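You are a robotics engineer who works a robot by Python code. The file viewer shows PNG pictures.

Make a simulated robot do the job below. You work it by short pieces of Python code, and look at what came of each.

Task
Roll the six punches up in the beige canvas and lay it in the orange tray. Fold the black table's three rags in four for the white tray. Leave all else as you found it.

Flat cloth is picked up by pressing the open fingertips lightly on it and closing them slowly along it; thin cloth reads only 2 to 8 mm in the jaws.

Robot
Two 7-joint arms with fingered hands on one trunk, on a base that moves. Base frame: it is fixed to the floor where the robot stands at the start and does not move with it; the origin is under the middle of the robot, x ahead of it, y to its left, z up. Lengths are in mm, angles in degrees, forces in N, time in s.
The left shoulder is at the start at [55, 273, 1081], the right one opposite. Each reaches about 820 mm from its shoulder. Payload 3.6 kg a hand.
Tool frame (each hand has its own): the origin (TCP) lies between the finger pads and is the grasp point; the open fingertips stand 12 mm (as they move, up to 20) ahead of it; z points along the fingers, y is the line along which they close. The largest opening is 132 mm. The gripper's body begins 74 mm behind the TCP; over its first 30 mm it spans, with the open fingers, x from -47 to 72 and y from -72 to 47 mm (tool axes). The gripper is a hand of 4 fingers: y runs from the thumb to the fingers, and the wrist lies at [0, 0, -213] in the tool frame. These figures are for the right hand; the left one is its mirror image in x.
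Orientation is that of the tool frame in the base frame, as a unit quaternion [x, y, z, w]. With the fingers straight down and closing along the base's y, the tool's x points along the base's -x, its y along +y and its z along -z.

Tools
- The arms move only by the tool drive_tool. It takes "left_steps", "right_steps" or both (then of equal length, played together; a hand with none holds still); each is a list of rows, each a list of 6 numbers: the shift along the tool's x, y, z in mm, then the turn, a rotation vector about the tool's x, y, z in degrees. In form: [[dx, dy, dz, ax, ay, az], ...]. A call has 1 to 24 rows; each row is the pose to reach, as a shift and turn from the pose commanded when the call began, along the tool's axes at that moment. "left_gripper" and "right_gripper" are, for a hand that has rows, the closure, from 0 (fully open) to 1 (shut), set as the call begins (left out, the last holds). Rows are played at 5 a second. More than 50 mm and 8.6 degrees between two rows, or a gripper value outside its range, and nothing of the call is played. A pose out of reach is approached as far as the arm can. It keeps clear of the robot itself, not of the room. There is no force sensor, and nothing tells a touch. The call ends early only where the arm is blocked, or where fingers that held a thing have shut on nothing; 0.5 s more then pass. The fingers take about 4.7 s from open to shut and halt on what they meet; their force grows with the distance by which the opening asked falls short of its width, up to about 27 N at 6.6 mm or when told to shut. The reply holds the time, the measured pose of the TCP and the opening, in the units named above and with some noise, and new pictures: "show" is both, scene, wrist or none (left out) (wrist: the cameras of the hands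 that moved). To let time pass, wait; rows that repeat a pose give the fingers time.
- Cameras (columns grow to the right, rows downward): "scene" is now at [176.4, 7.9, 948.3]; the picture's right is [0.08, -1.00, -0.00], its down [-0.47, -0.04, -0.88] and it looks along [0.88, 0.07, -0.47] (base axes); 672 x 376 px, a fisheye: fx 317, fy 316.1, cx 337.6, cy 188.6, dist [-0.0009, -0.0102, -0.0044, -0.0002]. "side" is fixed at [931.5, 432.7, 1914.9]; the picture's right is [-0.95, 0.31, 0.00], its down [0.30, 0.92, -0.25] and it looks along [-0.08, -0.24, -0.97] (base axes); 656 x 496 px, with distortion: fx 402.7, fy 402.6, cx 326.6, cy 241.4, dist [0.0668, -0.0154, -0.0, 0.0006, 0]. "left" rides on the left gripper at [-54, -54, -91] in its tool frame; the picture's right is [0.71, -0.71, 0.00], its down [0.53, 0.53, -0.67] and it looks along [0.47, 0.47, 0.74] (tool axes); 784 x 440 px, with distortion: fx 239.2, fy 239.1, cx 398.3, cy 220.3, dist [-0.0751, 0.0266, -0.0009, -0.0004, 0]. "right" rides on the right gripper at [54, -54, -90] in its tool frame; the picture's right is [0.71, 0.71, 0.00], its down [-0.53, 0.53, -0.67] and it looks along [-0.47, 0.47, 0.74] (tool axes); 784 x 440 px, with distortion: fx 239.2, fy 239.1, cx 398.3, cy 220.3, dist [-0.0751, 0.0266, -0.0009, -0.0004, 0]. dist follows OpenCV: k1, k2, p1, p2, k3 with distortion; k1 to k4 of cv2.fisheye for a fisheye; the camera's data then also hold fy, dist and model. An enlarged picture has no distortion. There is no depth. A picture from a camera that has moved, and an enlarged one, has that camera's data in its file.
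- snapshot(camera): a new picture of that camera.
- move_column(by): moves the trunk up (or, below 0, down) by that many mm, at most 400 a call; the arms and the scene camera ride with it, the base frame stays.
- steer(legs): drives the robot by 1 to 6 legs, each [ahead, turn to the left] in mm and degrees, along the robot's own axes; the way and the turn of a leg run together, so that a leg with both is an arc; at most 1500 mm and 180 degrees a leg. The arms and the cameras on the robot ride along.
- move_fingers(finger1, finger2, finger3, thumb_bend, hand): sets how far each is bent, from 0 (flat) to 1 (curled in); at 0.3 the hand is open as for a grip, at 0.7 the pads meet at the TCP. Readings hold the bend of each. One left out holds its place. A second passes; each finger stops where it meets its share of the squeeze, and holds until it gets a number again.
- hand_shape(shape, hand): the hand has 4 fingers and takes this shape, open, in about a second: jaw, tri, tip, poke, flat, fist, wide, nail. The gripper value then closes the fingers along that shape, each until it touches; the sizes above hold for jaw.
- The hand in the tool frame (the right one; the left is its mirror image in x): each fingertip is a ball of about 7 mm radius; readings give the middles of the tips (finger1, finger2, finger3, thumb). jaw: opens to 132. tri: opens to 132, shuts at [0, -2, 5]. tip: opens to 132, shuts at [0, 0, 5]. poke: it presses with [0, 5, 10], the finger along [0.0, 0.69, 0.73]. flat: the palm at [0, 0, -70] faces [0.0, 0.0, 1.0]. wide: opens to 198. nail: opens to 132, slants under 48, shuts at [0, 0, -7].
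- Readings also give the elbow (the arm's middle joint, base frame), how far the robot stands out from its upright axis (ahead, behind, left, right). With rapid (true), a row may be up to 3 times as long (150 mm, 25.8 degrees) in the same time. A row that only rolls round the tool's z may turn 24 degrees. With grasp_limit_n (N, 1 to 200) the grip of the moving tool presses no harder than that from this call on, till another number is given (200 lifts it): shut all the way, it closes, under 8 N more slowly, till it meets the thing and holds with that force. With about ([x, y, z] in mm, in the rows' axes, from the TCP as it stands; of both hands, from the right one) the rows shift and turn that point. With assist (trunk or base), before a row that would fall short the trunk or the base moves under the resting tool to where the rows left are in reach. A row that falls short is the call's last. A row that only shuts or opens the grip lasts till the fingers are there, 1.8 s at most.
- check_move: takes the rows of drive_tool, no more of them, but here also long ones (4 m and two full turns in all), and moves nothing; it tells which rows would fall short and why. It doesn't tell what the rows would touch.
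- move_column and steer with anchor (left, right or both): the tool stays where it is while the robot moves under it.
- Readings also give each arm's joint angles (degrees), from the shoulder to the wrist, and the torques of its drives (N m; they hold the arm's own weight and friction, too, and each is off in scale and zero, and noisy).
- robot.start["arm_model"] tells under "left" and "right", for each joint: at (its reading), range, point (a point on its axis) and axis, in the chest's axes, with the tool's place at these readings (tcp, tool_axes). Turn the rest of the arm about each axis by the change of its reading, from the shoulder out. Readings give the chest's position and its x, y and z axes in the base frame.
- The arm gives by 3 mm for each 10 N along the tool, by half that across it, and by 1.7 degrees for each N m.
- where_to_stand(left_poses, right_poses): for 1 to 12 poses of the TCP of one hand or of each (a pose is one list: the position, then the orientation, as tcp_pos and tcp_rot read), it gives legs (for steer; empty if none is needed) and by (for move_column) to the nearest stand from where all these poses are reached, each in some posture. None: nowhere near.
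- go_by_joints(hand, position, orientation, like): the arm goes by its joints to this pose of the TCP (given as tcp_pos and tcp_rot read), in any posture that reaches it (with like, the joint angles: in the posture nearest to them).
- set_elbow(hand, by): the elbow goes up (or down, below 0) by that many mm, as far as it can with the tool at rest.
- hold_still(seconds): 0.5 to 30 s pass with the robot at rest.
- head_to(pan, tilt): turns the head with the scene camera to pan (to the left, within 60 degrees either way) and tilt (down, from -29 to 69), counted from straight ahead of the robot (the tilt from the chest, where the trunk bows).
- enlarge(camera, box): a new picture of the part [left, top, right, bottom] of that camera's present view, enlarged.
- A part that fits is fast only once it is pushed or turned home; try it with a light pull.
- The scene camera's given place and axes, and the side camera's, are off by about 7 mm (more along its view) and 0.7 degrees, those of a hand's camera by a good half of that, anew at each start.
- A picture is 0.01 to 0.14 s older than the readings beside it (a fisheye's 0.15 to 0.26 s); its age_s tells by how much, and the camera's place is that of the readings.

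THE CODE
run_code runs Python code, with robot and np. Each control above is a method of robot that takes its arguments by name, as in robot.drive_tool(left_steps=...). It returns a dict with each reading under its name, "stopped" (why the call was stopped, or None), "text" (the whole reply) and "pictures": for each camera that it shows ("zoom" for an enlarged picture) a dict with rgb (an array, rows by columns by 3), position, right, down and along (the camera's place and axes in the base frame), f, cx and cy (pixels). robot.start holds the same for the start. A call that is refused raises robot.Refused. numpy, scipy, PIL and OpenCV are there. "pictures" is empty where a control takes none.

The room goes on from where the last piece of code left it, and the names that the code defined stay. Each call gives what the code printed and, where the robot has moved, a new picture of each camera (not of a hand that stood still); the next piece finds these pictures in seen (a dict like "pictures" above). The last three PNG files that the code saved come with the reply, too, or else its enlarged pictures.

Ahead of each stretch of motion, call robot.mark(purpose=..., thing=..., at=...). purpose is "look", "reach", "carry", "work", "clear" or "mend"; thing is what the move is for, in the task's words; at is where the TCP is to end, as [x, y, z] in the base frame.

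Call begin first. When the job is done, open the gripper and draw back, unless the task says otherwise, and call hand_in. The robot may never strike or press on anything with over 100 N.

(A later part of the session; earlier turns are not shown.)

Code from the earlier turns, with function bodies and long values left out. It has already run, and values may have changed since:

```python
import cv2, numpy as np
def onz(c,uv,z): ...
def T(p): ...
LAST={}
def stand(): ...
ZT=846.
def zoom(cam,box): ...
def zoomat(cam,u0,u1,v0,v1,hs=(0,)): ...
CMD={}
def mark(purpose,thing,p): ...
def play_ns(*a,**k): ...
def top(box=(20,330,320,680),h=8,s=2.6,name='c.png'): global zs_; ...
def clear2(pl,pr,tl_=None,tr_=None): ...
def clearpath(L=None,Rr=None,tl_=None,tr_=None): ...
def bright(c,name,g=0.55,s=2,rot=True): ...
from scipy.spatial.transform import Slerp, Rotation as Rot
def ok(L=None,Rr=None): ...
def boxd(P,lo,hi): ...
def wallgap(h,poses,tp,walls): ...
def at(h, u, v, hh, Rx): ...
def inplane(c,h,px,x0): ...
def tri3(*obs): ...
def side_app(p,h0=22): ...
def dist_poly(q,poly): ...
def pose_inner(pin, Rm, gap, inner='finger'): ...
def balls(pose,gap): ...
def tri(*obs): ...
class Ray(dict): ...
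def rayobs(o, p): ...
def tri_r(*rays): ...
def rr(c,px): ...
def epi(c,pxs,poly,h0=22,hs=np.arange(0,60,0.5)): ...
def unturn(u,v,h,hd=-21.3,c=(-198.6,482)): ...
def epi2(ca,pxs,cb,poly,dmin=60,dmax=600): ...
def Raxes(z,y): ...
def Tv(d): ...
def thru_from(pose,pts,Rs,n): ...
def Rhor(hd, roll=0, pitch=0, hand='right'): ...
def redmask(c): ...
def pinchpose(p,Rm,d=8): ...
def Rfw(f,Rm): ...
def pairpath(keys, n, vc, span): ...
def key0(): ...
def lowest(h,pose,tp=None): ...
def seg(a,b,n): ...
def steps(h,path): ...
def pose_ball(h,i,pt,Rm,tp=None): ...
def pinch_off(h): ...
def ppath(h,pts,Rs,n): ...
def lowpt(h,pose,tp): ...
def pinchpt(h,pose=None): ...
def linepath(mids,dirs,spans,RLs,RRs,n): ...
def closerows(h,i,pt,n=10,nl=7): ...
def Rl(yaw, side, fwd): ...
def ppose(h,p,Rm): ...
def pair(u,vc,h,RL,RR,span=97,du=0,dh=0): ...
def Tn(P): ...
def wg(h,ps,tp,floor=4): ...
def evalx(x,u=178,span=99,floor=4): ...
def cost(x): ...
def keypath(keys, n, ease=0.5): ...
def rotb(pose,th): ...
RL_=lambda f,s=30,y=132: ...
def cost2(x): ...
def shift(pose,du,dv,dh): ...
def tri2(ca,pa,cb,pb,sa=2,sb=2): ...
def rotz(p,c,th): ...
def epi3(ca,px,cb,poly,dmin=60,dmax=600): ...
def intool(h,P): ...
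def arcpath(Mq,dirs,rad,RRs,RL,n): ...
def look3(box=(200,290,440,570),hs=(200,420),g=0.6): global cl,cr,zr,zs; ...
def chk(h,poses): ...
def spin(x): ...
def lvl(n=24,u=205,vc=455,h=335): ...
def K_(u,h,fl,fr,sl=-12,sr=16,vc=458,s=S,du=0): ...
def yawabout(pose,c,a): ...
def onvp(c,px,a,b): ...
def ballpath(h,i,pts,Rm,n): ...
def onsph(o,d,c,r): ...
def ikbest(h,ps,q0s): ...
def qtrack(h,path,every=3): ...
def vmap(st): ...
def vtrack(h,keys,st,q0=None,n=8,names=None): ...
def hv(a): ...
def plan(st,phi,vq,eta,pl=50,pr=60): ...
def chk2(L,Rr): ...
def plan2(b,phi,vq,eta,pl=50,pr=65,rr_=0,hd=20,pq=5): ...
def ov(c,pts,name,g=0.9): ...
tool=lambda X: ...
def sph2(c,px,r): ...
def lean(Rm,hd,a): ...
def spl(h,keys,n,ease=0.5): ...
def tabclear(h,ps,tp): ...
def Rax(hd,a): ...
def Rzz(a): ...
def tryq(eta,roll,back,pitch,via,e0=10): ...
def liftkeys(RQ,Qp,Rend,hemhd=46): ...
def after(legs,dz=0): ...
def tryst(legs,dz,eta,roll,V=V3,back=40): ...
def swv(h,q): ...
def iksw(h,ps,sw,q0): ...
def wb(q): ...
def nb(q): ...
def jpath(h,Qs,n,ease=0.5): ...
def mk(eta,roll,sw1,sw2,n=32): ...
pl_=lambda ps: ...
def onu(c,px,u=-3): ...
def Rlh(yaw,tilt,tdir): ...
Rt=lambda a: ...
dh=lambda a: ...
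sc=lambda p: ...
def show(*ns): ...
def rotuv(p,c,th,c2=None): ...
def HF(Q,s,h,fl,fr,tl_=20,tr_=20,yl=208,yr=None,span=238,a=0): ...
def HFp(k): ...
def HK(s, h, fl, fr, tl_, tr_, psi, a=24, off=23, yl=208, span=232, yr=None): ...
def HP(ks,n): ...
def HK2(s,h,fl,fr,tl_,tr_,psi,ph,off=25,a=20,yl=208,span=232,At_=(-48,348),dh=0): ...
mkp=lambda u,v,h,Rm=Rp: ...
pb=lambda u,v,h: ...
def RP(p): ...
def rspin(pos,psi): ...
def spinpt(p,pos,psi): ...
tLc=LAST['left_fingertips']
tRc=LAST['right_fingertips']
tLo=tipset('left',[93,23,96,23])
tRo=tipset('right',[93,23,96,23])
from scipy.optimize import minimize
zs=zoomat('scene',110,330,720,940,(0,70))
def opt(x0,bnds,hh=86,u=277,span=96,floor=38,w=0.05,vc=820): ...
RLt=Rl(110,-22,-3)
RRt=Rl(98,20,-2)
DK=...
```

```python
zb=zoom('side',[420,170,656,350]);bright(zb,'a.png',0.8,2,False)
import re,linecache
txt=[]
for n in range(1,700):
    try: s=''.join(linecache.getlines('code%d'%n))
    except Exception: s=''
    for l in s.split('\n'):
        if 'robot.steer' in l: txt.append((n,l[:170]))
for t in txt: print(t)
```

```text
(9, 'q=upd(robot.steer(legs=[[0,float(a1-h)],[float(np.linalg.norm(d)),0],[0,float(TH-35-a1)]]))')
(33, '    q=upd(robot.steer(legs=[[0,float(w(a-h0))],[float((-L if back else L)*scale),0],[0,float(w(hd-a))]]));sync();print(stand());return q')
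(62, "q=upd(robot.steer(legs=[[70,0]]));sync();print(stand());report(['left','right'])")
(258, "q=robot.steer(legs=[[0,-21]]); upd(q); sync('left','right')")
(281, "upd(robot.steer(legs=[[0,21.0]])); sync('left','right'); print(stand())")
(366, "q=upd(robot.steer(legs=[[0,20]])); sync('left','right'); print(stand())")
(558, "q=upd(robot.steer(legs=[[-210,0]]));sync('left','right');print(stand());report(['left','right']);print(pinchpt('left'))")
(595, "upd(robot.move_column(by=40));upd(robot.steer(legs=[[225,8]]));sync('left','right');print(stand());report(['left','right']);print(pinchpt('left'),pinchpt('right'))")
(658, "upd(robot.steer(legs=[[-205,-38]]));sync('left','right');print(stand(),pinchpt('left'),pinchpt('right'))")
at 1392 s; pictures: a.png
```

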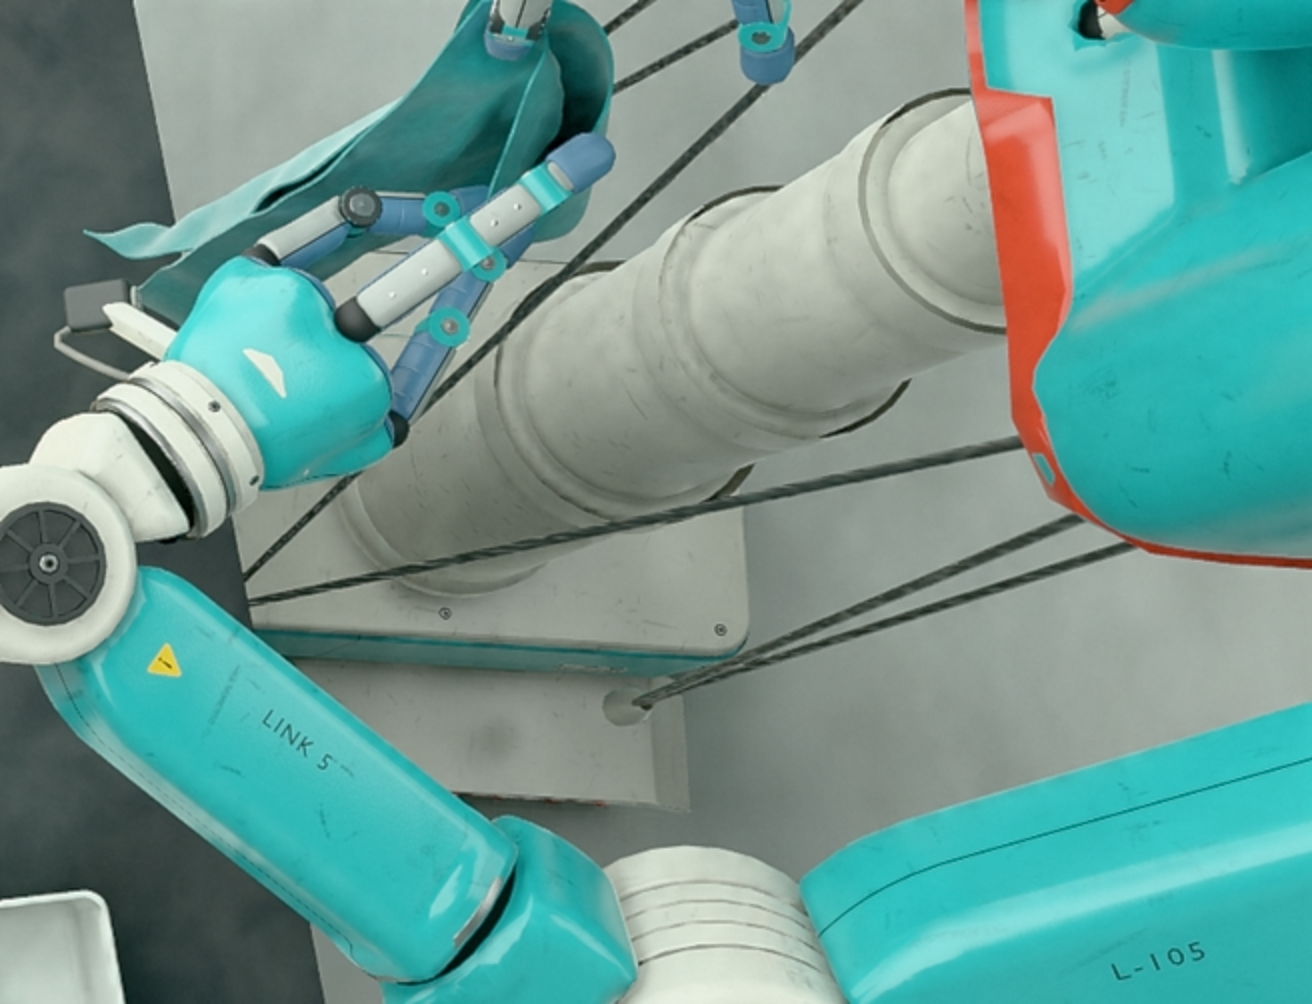

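```python
u0,v0,h0=stand()
def inrobot(p):
    t=T(p);d=t[:2]-[u0,v0];a=np.radians(h0);return np.round([d[0]*np.cos(a)+d[1]*np.sin(a),-d[0]*np.sin(a)+d[1]*np.cos(a)])
for px in [(688,810),(745,640),(630,708)]:
    print(px,[inrobot(onz(zb,(px[0]/2,px[1]/2),z)).tolist() for z in (0,100,200,300)])
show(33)
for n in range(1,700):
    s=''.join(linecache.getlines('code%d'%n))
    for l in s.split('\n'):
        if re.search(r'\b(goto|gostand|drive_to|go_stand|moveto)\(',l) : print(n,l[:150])
```

```text
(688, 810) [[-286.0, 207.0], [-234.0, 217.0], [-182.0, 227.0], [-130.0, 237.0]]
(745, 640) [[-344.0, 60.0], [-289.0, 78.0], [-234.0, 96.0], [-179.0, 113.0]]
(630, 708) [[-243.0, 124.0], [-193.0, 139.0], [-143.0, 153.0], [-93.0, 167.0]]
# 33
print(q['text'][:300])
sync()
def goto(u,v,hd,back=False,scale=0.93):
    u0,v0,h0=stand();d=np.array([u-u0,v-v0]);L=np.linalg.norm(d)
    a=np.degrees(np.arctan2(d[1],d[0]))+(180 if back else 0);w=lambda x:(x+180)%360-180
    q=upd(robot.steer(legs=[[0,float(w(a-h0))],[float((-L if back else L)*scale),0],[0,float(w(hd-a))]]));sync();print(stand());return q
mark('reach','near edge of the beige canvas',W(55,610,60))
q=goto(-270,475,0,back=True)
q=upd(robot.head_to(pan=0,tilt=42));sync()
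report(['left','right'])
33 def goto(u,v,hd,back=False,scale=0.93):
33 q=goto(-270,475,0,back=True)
at 1392 s; pictures: none, as the robot has not moved
```

```python
def RLf(f): return Rl(110,-22,f)
def RRf(f): return Rl(98,20,f)
DK=[(280,815,352,10),(322,820,326,10),(305,820,300,10),(265,820,284,10),(215,820,258,10),(170,820,222,10),(140,820,186,8),(150,820,162,4),(190,820,150,0),(235,820,124,-3),(262,820,98,-4),(282,820,86,-4)]
for legs,dz in [([[0,32],[228,0]],0),([[20,32],[212,0]],0),([[40,36],[195,-4]],0),([[40,38],[195,-8]],0)]:
    st=after(legs,dz);f,g,gi=vmap(st)
    ps=[pair(u,vc,h,RLf(fw),RRf(fw),96) for u,vc,h,fw in DK]
    print(legs,dz,np.round(st),chk2([f(x[0]) for x in ps],[f(x[1]) for x in ps])[:230])
legs=[[40,38],[195,-8]];st=after(legs);f,g,gi=vmap(st)
a,b=pair(285,815,356,RLf(10),RRf(10),94);tl,tr=f(a),f(b);pl_,pr_=pinchpt('left',tl),pinchpt('right',tr);print(pl_,pr_)
dl=pl_-pr_;hdl=np.degrees(np.arctan2(dl[1],dl[0]));print(hdl)
```

```text
[[0, 32], [228, 0]] 0 [-180.  534.   22.    0.] every row is in reach
[[20, 32], [212, 0]] 0 [-175.  530.   22.    0.] every row is in reach
[[40, 36], [195, -4]] 0 [-174.  533.   22.    0.] every row is in reach
[[40, 38], [195, -8]] 0 [-175.  534.   20.    0.] every row is in reach
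[171.5 501.3 356. ] [124.5 419.9 356. ]
59.99999999999986
at 1392 s; pictures: scene, side
```

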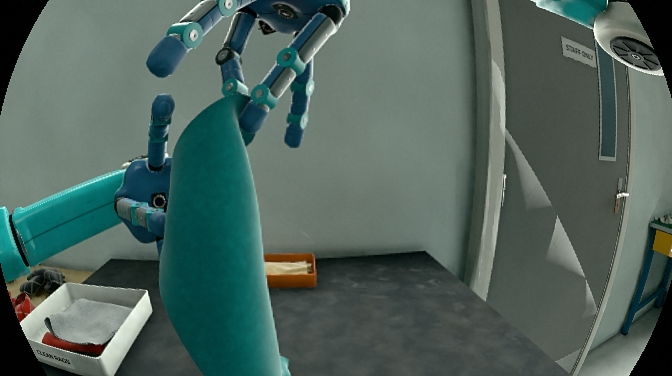

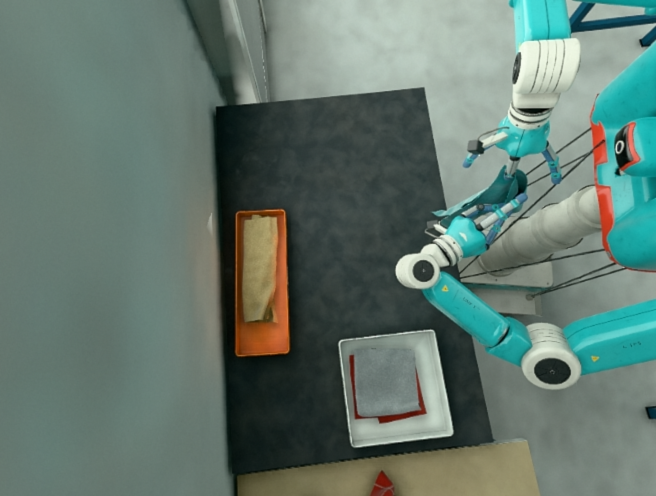

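```python
legs=[[20,32],[212,0]];st=after(legs);f,g,gi=vmap(st)
a,b=pair(285,815,356,RLf(10),RRf(10),94);tl,tr=f(a),f(b);pl_,pr_=pinchpt('left',tl),pinchpt('right',tr);mid=(pl_+pr_)/2;dl=pl_-pr_;print(mid,np.degrees(np.arctan2(dl[1],dl[0])))
slr=Slerp([0,1],Rot.concatenate([CMD['right'][1],tr[1]]))
def dirv(hd,el): return np.r_[hv(hd)[:2]*np.cos(np.radians(el)),np.sin(np.radians(el))]
def mkpath(x,n=24):
    h1,e1,lh1,lp1,c1,h2,e2,lh2,lp2,c2=x
    return linepath([(25,472,333),(85,468,345),mid],[dirv(h1,e1),dirv(h2,e2),dl],[86,92,94],[Rhor(lh1,0,lp1,'left'),Rhor(lh2,0,lp2,'left'),tl[1]],[slr(c1),slr(c2),tr[1]],n)
for x in [(95,-50,236,10,0.4,75,-28,252,38,0.75),(92,-50,240,8,0.35,72,-30,255,35,0.7),(90,-48,238,10,0.3,70,-28,255,38,0.65),(85,-50,235,8,0.45,66,-30,252,35,0.8),(85,-48,240,12,0.4,68,-26,256,40,0.75)]:
    L,Rr=mkpath(x);print(x,clearpath(L,Rr),steps('left',L),steps('right',Rr))
```

```text
[150.7 444.8 356. ] 57.99999999999994
(95, -50, 236, 10, 0.4, 75, -28, 252, 38, 0.75) [24, 26, 28, 29, 25, 21, 18, 17, 14, 12, 9, 6, 4, 2, 2, 3, 3, 4, 5, 6, 8, 9, 10, 11] (np.float64(11.0), np.float64(5.3)) (np.float64(6.7), np.float64(6.0))
(92, -50, 240, 8, 0.35, 72, -30, 255, 35, 0.7) [24, 26, 27, 29, 30, 27, 24, 23, 22, 20, 18, 16, 14, 12, 11, 10, 10, 10, 9, 10, 10, 10, 11, 11] (np.float64(10.9), np.float64(5.9)) (np.float64(6.8), np.float64(5.3))
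(90, -48, 238, 10, 0.3, 70, -28, 255, 38, 0.65) [23, 25, 27, 29, 30, 29, 27, 26, 25, 25, 24, 23, 21, 19, 18, 16, 15, 14, 13, 12, 12, 11, 11, 11] (np.float64(10.9), np.float64(5.7)) (np.float64(6.8), np.float64(4.5))
(85, -50, 235, 8, 0.45, 66, -30, 252, 35, 0.8) [24, 26, 27, 29, 30, 26, 24, 23, 22, 20, 18, 15, 12, 9, 9, 9, 9, 10, 10, 10, 10, 10, 11, 11] (np.float64(10.7), np.float64(5.1)) (np.float64(7.1), np.float64(6.8))
(85, -48, 240, 12, 0.4, 68, -26, 256, 40, 0.75) [23, 25, 27, 28, 29, 27, 26, 25, 24, 22, 20, 17, 15, 13, 12, 12, 11, 11, 11, 11, 11, 11, 11, 11] (np.float64(10.7), np.float64(6.1)) (np.float64(7.1), np.float64(6.0))
at 1392 s; pictures: none, as the robot has not moved
```

```python
best=[]
for yl in (106,110,114,118,122):
    for yr in (90,94,98,102):
        for sl,sr in ((22,20),(26,22)):
            a,b=pair(285,815,356,Rl(yl,-sl,10),Rl(yr,sr,10),94);best.append((round(clear2(a,b)[0],1),round(clear2(a,b,tLo,tRo)[0],1),yl,yr,sl,sr))
print(sorted([x for x in best if x[4]==22])[::-1][:6]);print(sorted([x for x in best if x[4]==26])[::-1][:8])
```

```text
[(np.float64(13.0), np.float64(14.0), 122, 90, 22, 20), (np.float64(11.4), np.float64(11.6), 106, 102, 22, 20), (np.float64(11.3), np.float64(15.6), 118, 94, 22, 20), (np.float64(11.3), np.float64(12.2), 110, 98, 22, 20), (np.float64(11.3), np.float64(11.7), 114, 94, 22, 20), (np.float64(11.0), np.float64(10.7), 118, 90, 22, 20)]
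[(np.float64(15.2), np.float64(15.7), 122, 90, 26, 22), (np.float64(13.8), np.float64(17.4), 118, 94, 26, 22), (np.float64(13.6), np.float64(13.3), 110, 102, 26, 22), (np.float64(13.3), np.float64(15.5), 114, 98, 26, 22), (np.float64(12.9), np.float64(14.1), 106, 102, 26, 22), (np.float64(12.7), np.float64(14.0), 110, 98, 26, 22), (np.float64(12.6), np.float64(13.5), 114, 94, 26, 22), (np.float64(12.5), np.float64(12.2), 118, 90, 26, 22)]
at 1392 s; pictures: none, as the robot has not moved
```

```python
def RLf(f,s=26): return Rl(114,-s,f)
def RRf(f,s=22): return Rl(98,s,f)
ps=[pair(u,vc,h,RLf(fw),RRf(fw),96) for u,vc,h,fw in DK]
print(chk2([f(x[0]) for x in ps],[f(x[1]) for x in ps])[:230])
a,b=pair(285,815,356,RLf(10),RRf(10),93);tl,tr=f(a),f(b);pl_,pr_=pinchpt('left',tl),pinchpt('right',tr);mid=(pl_+pr_)/2;dl=pl_-pr_
slr=Slerp([0,1],Rot.concatenate([CMD['right'][1],tr[1]]))
def mkpath(x,n=24):
    h1,e1,lh1,lp1,c1,h2,e2,lh2,lp2,c2=x
    return linepath([(25,470,333),(85,460,345),mid],[dirv(h1,e1),dirv(h2,e2),dl],[84,90,93],[Rhor(lh1,0,lp1,'left'),Rhor(lh2,0,lp2,'left'),tl[1]],[slr(c1),slr(c2),tr[1]],n)
L,Rr=mkpath((90,-48,238,10,0.3,70,-28,256,36,0.65));cl_=clearpath(L,Rr);r=chk2(L,Rr);print(cl_,r,steps('left',L),steps('right',Rr))
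qtrack('left',L,6);qtrack('right',Rr,6)
if r.startswith('every') and min(cl_)>=12:
    mark('work','teal rag',Rr[-1][0]);play_ns(L,Rr);print(LAST['left_fingertips'],LAST['right_fingertips'])
    zs=zoomat('scene',110,190,350,540,(50,390));bright(zs,'a.png',0.7,2,False)
    zr=zoom('right',(290,20,510,240));bright(zr,'b.png',0.7,2,False)
    zl=zoom('left',(280,20,500,240));bright(zl,'c.png',0.7,2,False)
```

```text
every row is in reach
[23, 25, 27, 28, 29, 29, 27, 26, 26, 25, 25, 23, 22, 20, 19, 18, 17, 17, 16, 16, 16, 16, 14, 12] every row is in reach (np.float64(10.7), np.float64(5.6)) (np.float64(6.8), np.float64(4.5))
left 5 [ 24. 505. 302.] [ 41.  43. -27.  91. -44.  85.  19.] 0.0 elbow [-73. 853. 263.] wrist [146. 677. 335.]
left 11 [ 78. 506. 320.] [ 51.  52. -31.  95. -58.  76.  35.] 0.0 elbow [-53. 874. 327.] wrist [141. 682. 422.]
left 17 [135. 499. 344.] [ 70.  50. -41.  85. -69.  83.  45.] 0.0 elbow [-16. 835. 399.] wrist [167. 637. 503.]
left 23 [175. 488. 363.] [ 83.  43. -49.  69. -76.  93.  45.] 0.0 elbow [  4. 776. 450.] wrist [196. 585. 552.]
right 5 [ 21. 440. 371.] [  96.   25.  -58.   85.  104.  -86. -147.] 0.0 elbow [-91. 111. 486.] wrist [ 24. 363. 569.]
right 11 [ 56. 425. 374.] [  97.   28.  -61.   86.   99.  -81. -126.] 0.3 elbow [-95.  97. 496.] wrist [ 28. 349. 570.]
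right 17 [ 94. 412. 370.] [  99.   29.  -64.   83.   93.  -79. -106.] 0.2 elbow [-96.  98. 503.] wrist [ 38. 347. 565.]
right 23 [123. 404. 363.] [100.  27. -67.  79.  89. -78. -93.] 0.1 elbow [-95. 110. 506.] wrist [ 52. 354. 557.]
left tcp [173.2 487.5 363.9] err [-1.7 -0.9  0.6] rot err 0.2 gap 0.0 tip h [325.3 355.3 395.8 358.7] q [ 84.  44. -49.  70. -75.  93.  46.]
right tcp [123.3 405.2 363.1] err [0.2 1.4 0.2] rot err 0.6 gap 0.0 tip h [333.1 354.3 386.1 358.2] q [101.  27. -68.  80.  89. -77. -93.]
[[-74.9, -0.4, 4.1], [-0.2, 4.2, 9.7], [75.3, -0.5, 3.6], [0.3, -5.0, 5.9]] [[74.6, -0.1, 4.4], [-0.2, 5.1, 8.5], [-76.1, 0.2, 3.9], [0.3, -6.0, 6.8]]
at 1399 s; pictures: scene, right, left, side, a.png, b.png, c.png
```

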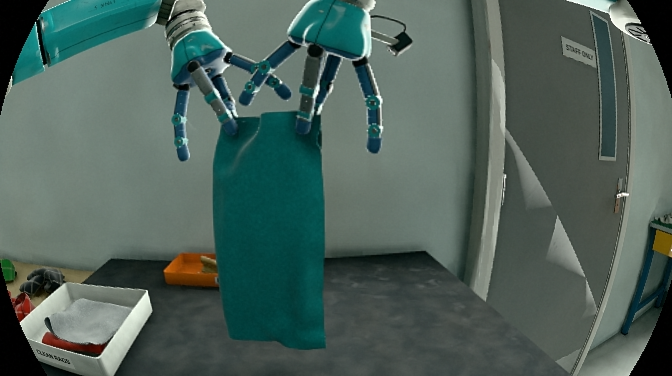

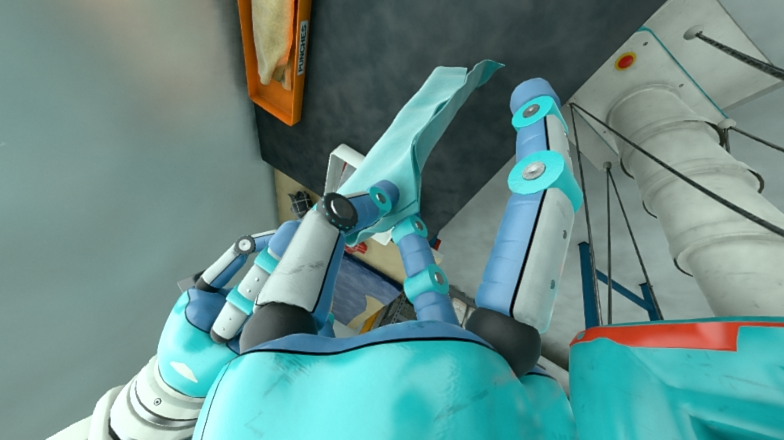

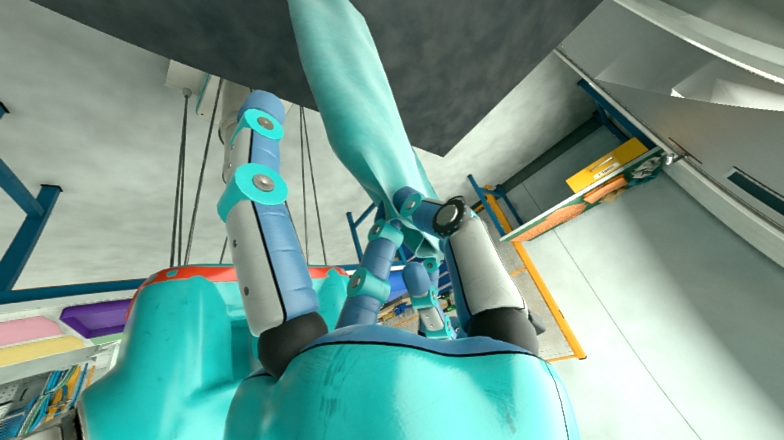

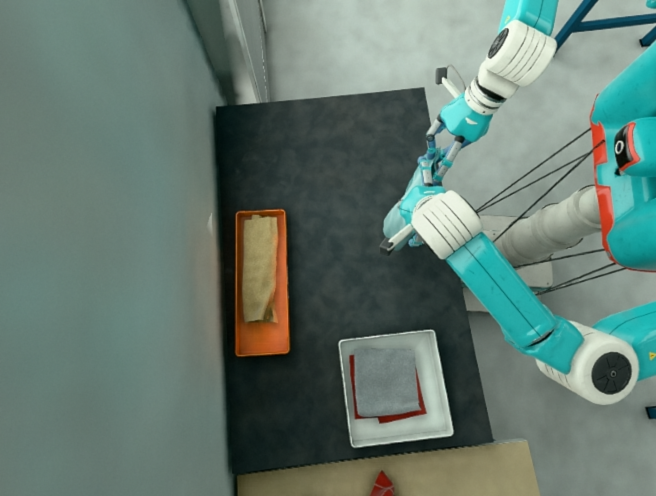

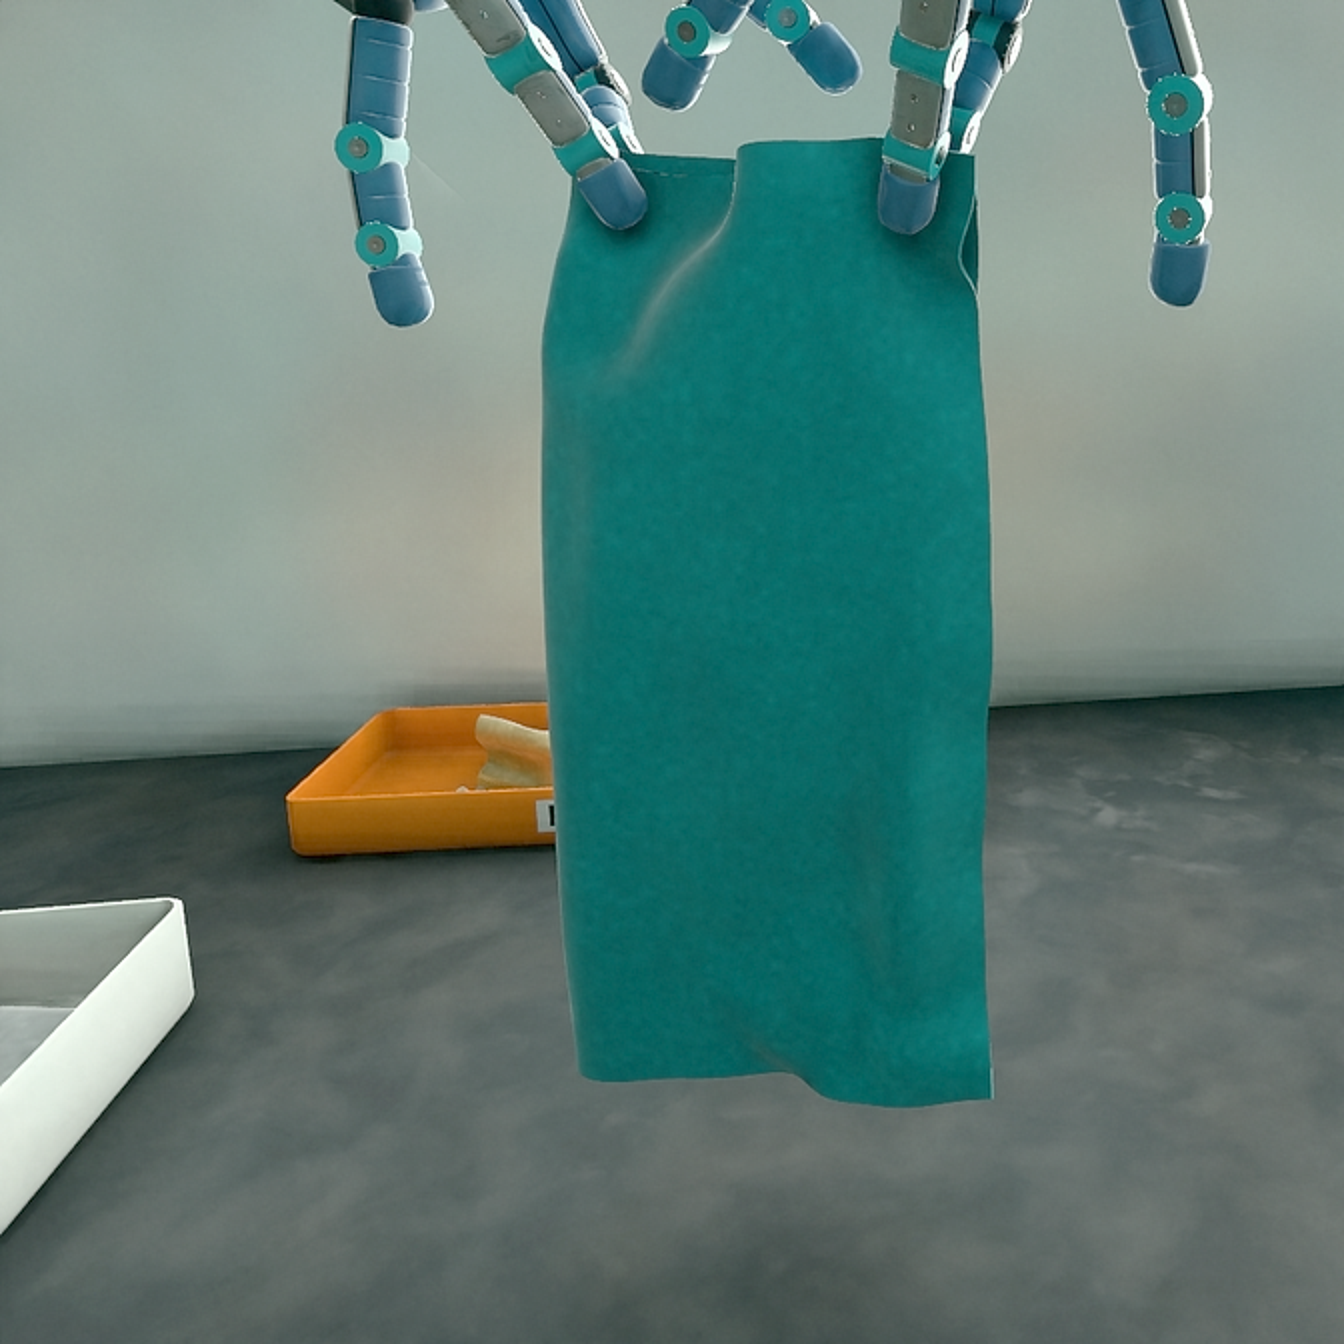

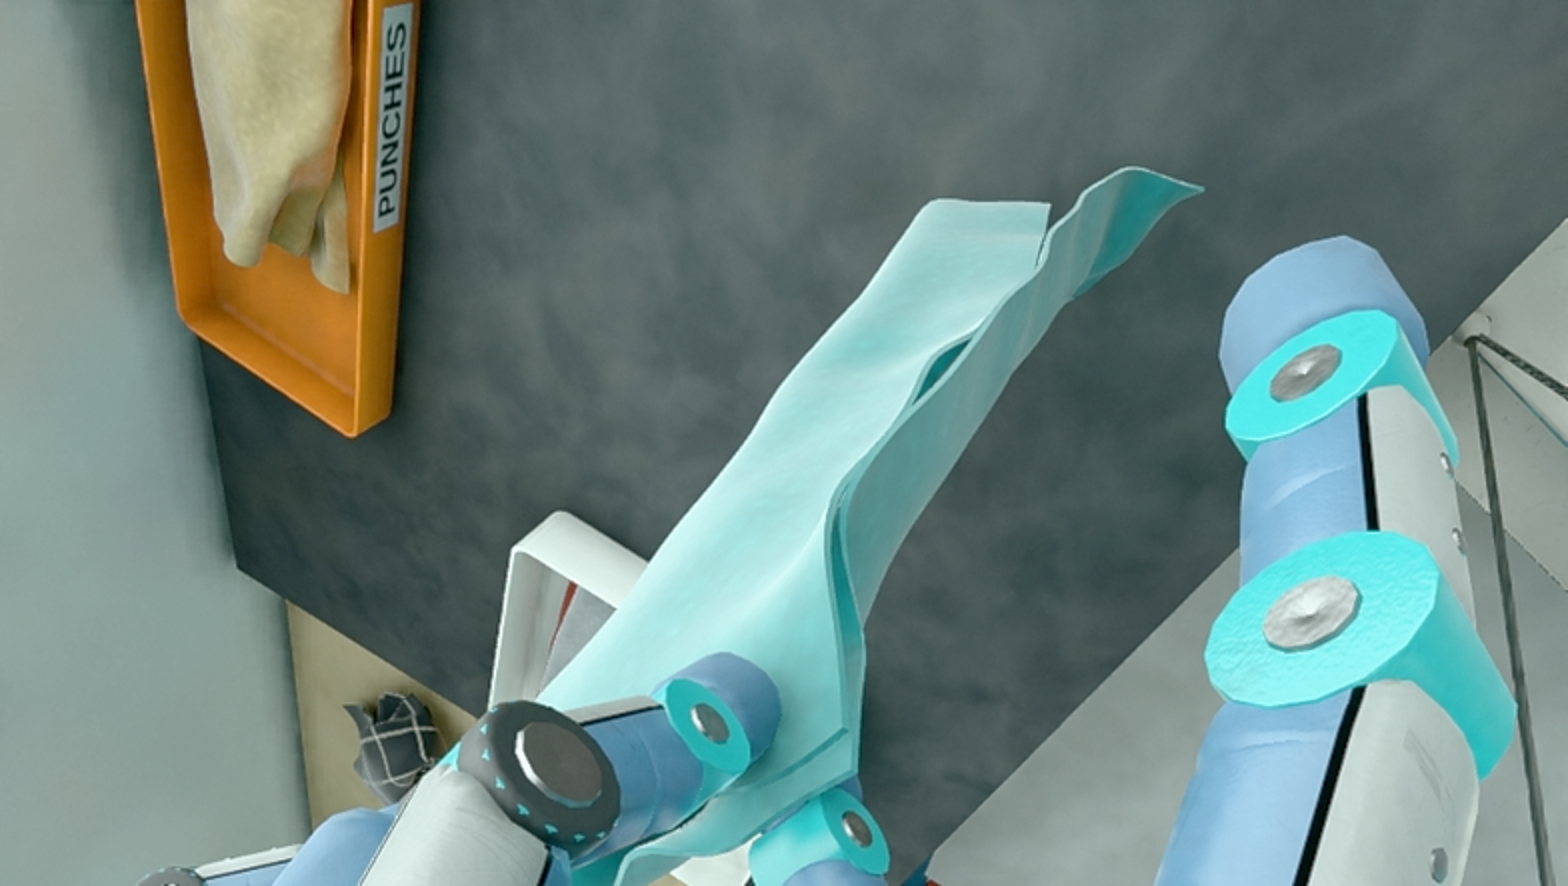

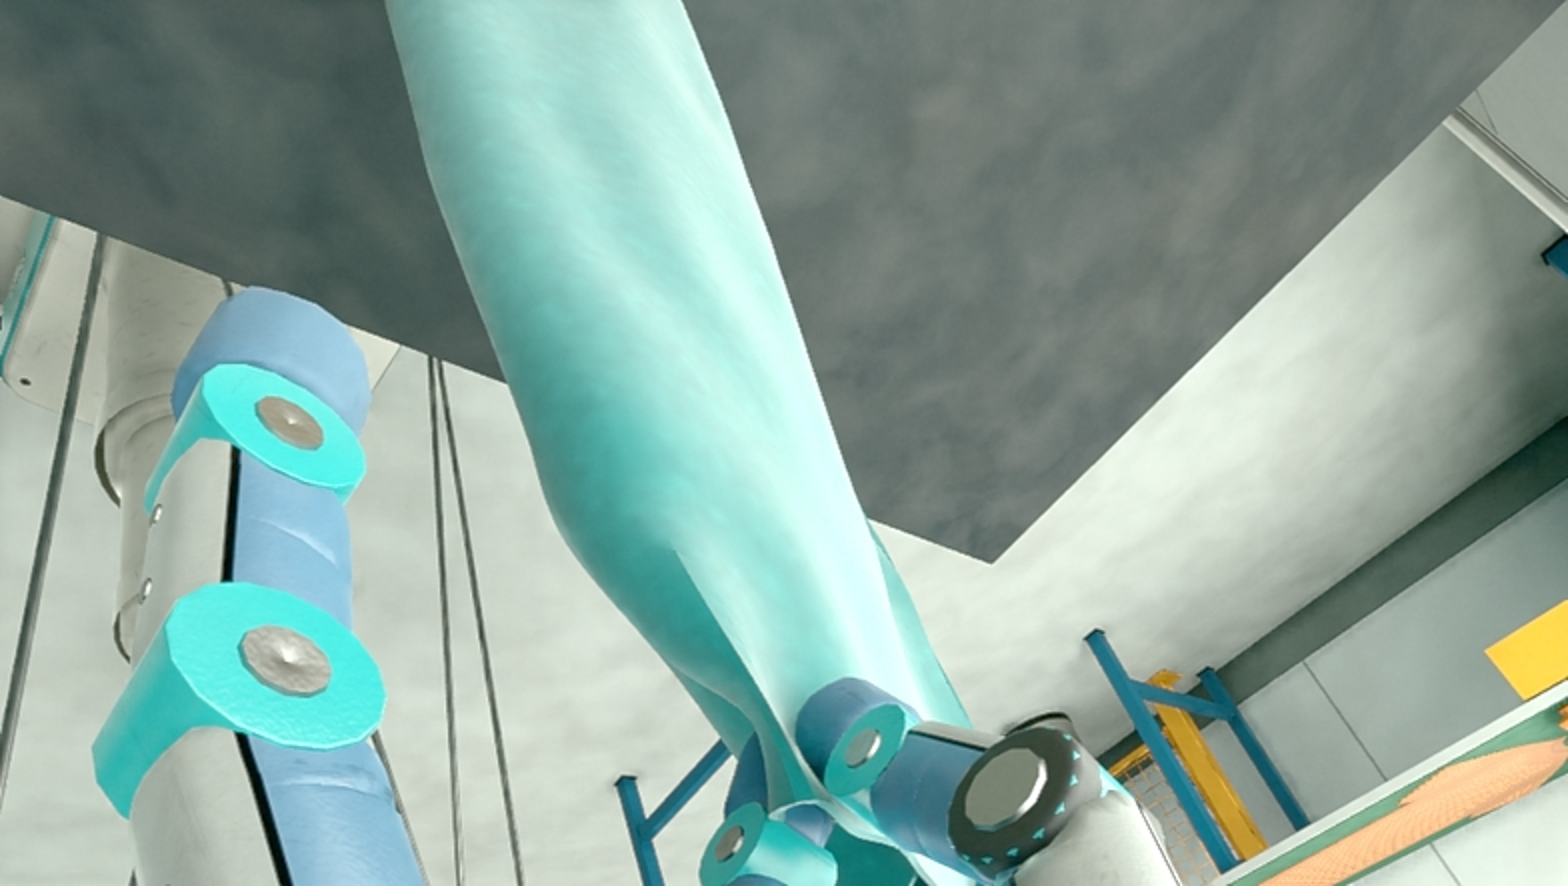

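```python
print('near corner',tri2(zr,(1203,190),zs,(993,1097)))
print('far corner',tri2(zr,(1048,205),zs,(993,1095)))
print('N',tri2(zr,(935,203),zs,(583,1078)))
zs2=zoom('scene',[215,300,340,360]);bright(zs2,'a.png',0.6,2,False)
zr2=zoom('right',(420,45,515,110));bright(zr2,'b.png',0.7,2,False)
zd=zoomat('side',90,230,380,530,(90,));bright(zd,'c.png',0.7,2,False)
```

```text
near corner (array([107.4, 385.6,  90.4]), [4.1, 4.1])
far corner (array([140.5, 398. ,  74.9]), [21.8, 21.8])
N (array([192. , 486.5,  35.2]), [33.7, 33.7])
at 1399 s; pictures: a.png, b.png, c.png
```

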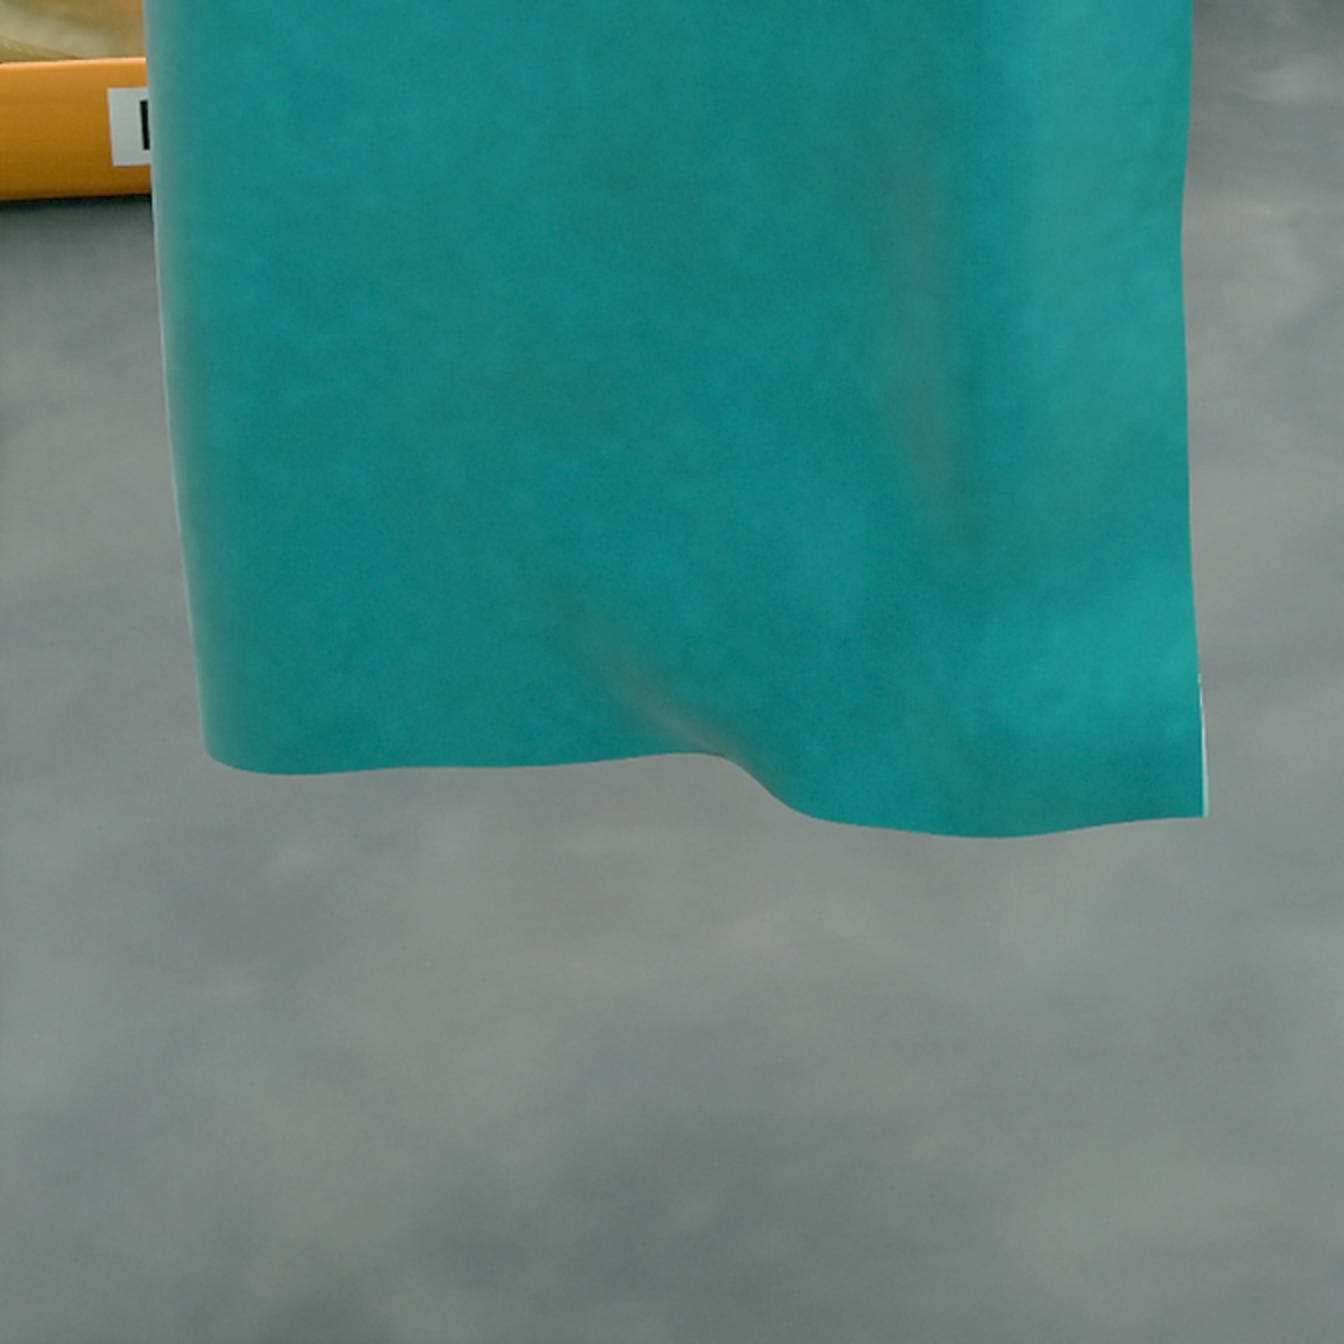

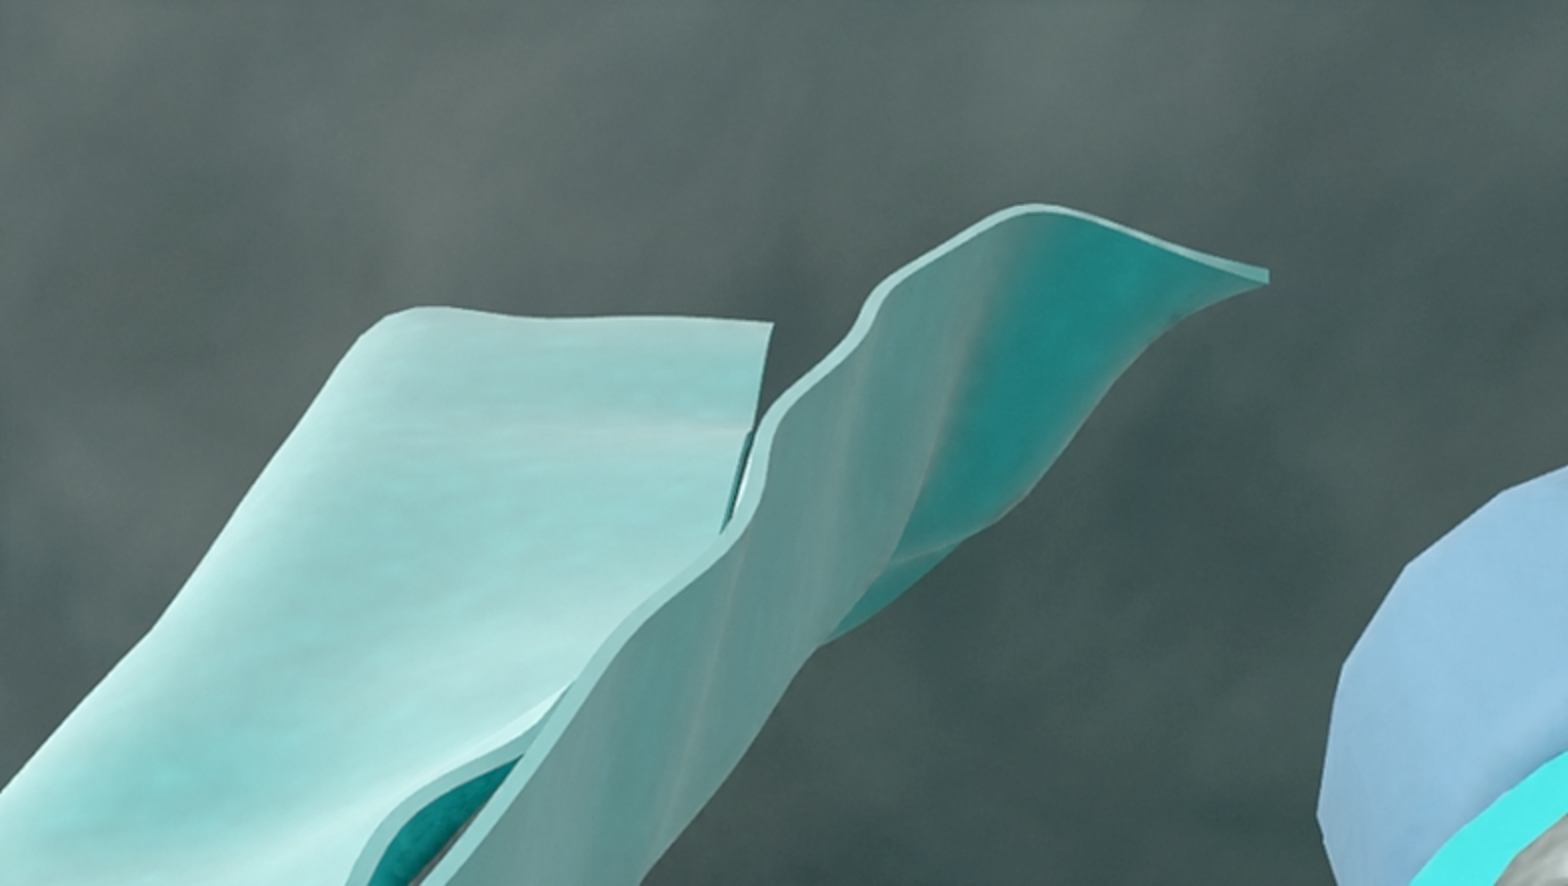

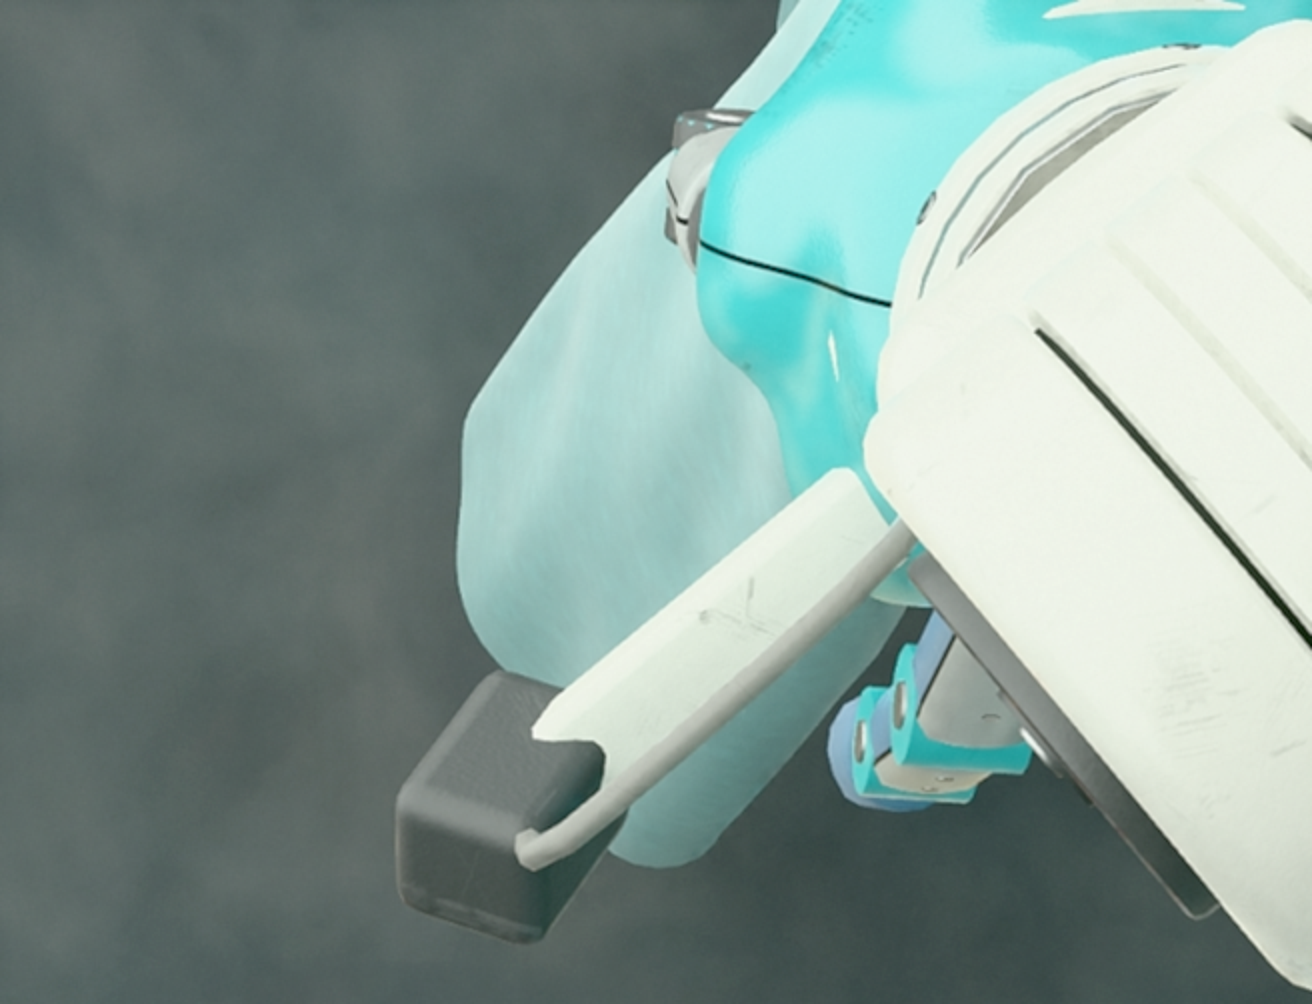

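```python
pr_=pinchpt('right');pl_=pinchpt('left');e=(pl_-pr_)[:2];e/=np.linalg.norm(e);nn=np.array([e[1],-e[0]])
def sn(p): d=np.array(p)[:2]-pr_[:2];return np.round([d@e,d@nn,p[2]],0).tolist()
for nm,px in [('near corner',(1268,275)),('near hem',(1110,385)),('near hem',(1020,500)),('near hem',(820,645)),('far corner',(772,324)),('far hem',(540,317)),('far hem',(430,307)),('far hem',(370,325))]:
    print(nm,[sn(T(onz(zr2,(px[0]/2,px[1]/2),ZT+h))) for h in (86,94,102)])
for nm,px in [('corner',(1207,816)),('hem',(990,836)),('hem',(810,815)),('hem',(700,754)),('hem',(450,767)),('hem',(290,773)),('N',(207,752))]:
    print('scene',nm,[sn(T(onz(zs2,(px[0]/2,px[1]/2),ZT+h))) for h in (86,92,98)])
for nm,px in [('hem',(660,165)),('hem',(560,280)),('hem',(468,410)),('hem',(458,560)),('hem',(490,660))]:
    print('side',nm,[sn(T(onz(zd,(px[0]/2,px[1]/2),ZT+h))) for h in (92,)])
zl2=zoom('left',(270,0,400,90));bright(zl2,'a.png',0.7,2,False)
```

```text
near corner [[-22.0, -7.0, 86.0], [-23.0, -6.0, 94.0], [-25.0, -5.0, 102.0]]
near hem [[-7.0, -9.0, 86.0], [-8.0, -7.0, 94.0], [-10.0, -6.0, 102.0]]
near hem [[4.0, -14.0, 86.0], [3.0, -13.0, 94.0], [1.0, -11.0, 102.0]]
near hem [[27.0, -17.0, 86.0], [25.0, -15.0, 94.0], [22.0, -14.0, 102.0]]
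far corner [[20.0, 13.0, 86.0], [17.0, 14.0, 94.0], [15.0, 14.0, 102.0]]
far hem [[40.0, 25.0, 86.0], [37.0, 26.0, 94.0], [34.0, 26.0, 102.0]]
far hem [[49.0, 32.0, 86.0], [46.0, 33.0, 94.0], [44.0, 33.0, 102.0]]
far hem [[56.0, 34.0, 86.0], [53.0, 35.0, 94.0], [50.0, 35.0, 102.0]]
scene corner [[-29.0, -3.0, 86.0], [-32.0, -9.0, 92.0], [-35.0, -16.0, 98.0]]
scene hem [[-6.0, -16.0, 86.0], [-9.0, -22.0, 92.0], [-13.0, -29.0, 98.0]]
scene hem [[17.0, -21.0, 86.0], [13.0, -27.0, 92.0], [9.0, -34.0, 98.0]]
scene hem [[36.0, -17.0, 86.0], [31.0, -23.0, 92.0], [27.0, -30.0, 98.0]]
scene hem [[64.0, -31.0, 86.0], [59.0, -37.0, 92.0], [54.0, -43.0, 98.0]]
scene hem [[82.0, -40.0, 86.0], [77.0, -46.0, 92.0], [71.0, -51.0, 98.0]]
scene N [[95.0, -41.0, 86.0], [89.0, -47.0, 92.0], [83.0, -52.0, 98.0]]
side hem [[5.0, 25.0, 92.0]]
side hem [[32.0, 32.0, 92.0]]
side hem [[60.0, 37.0, 92.0]]
side hem [[85.0, 28.0, 92.0]]
side hem [[99.0, 17.0, 92.0]]
at 1399 s; pictures: a.png
```

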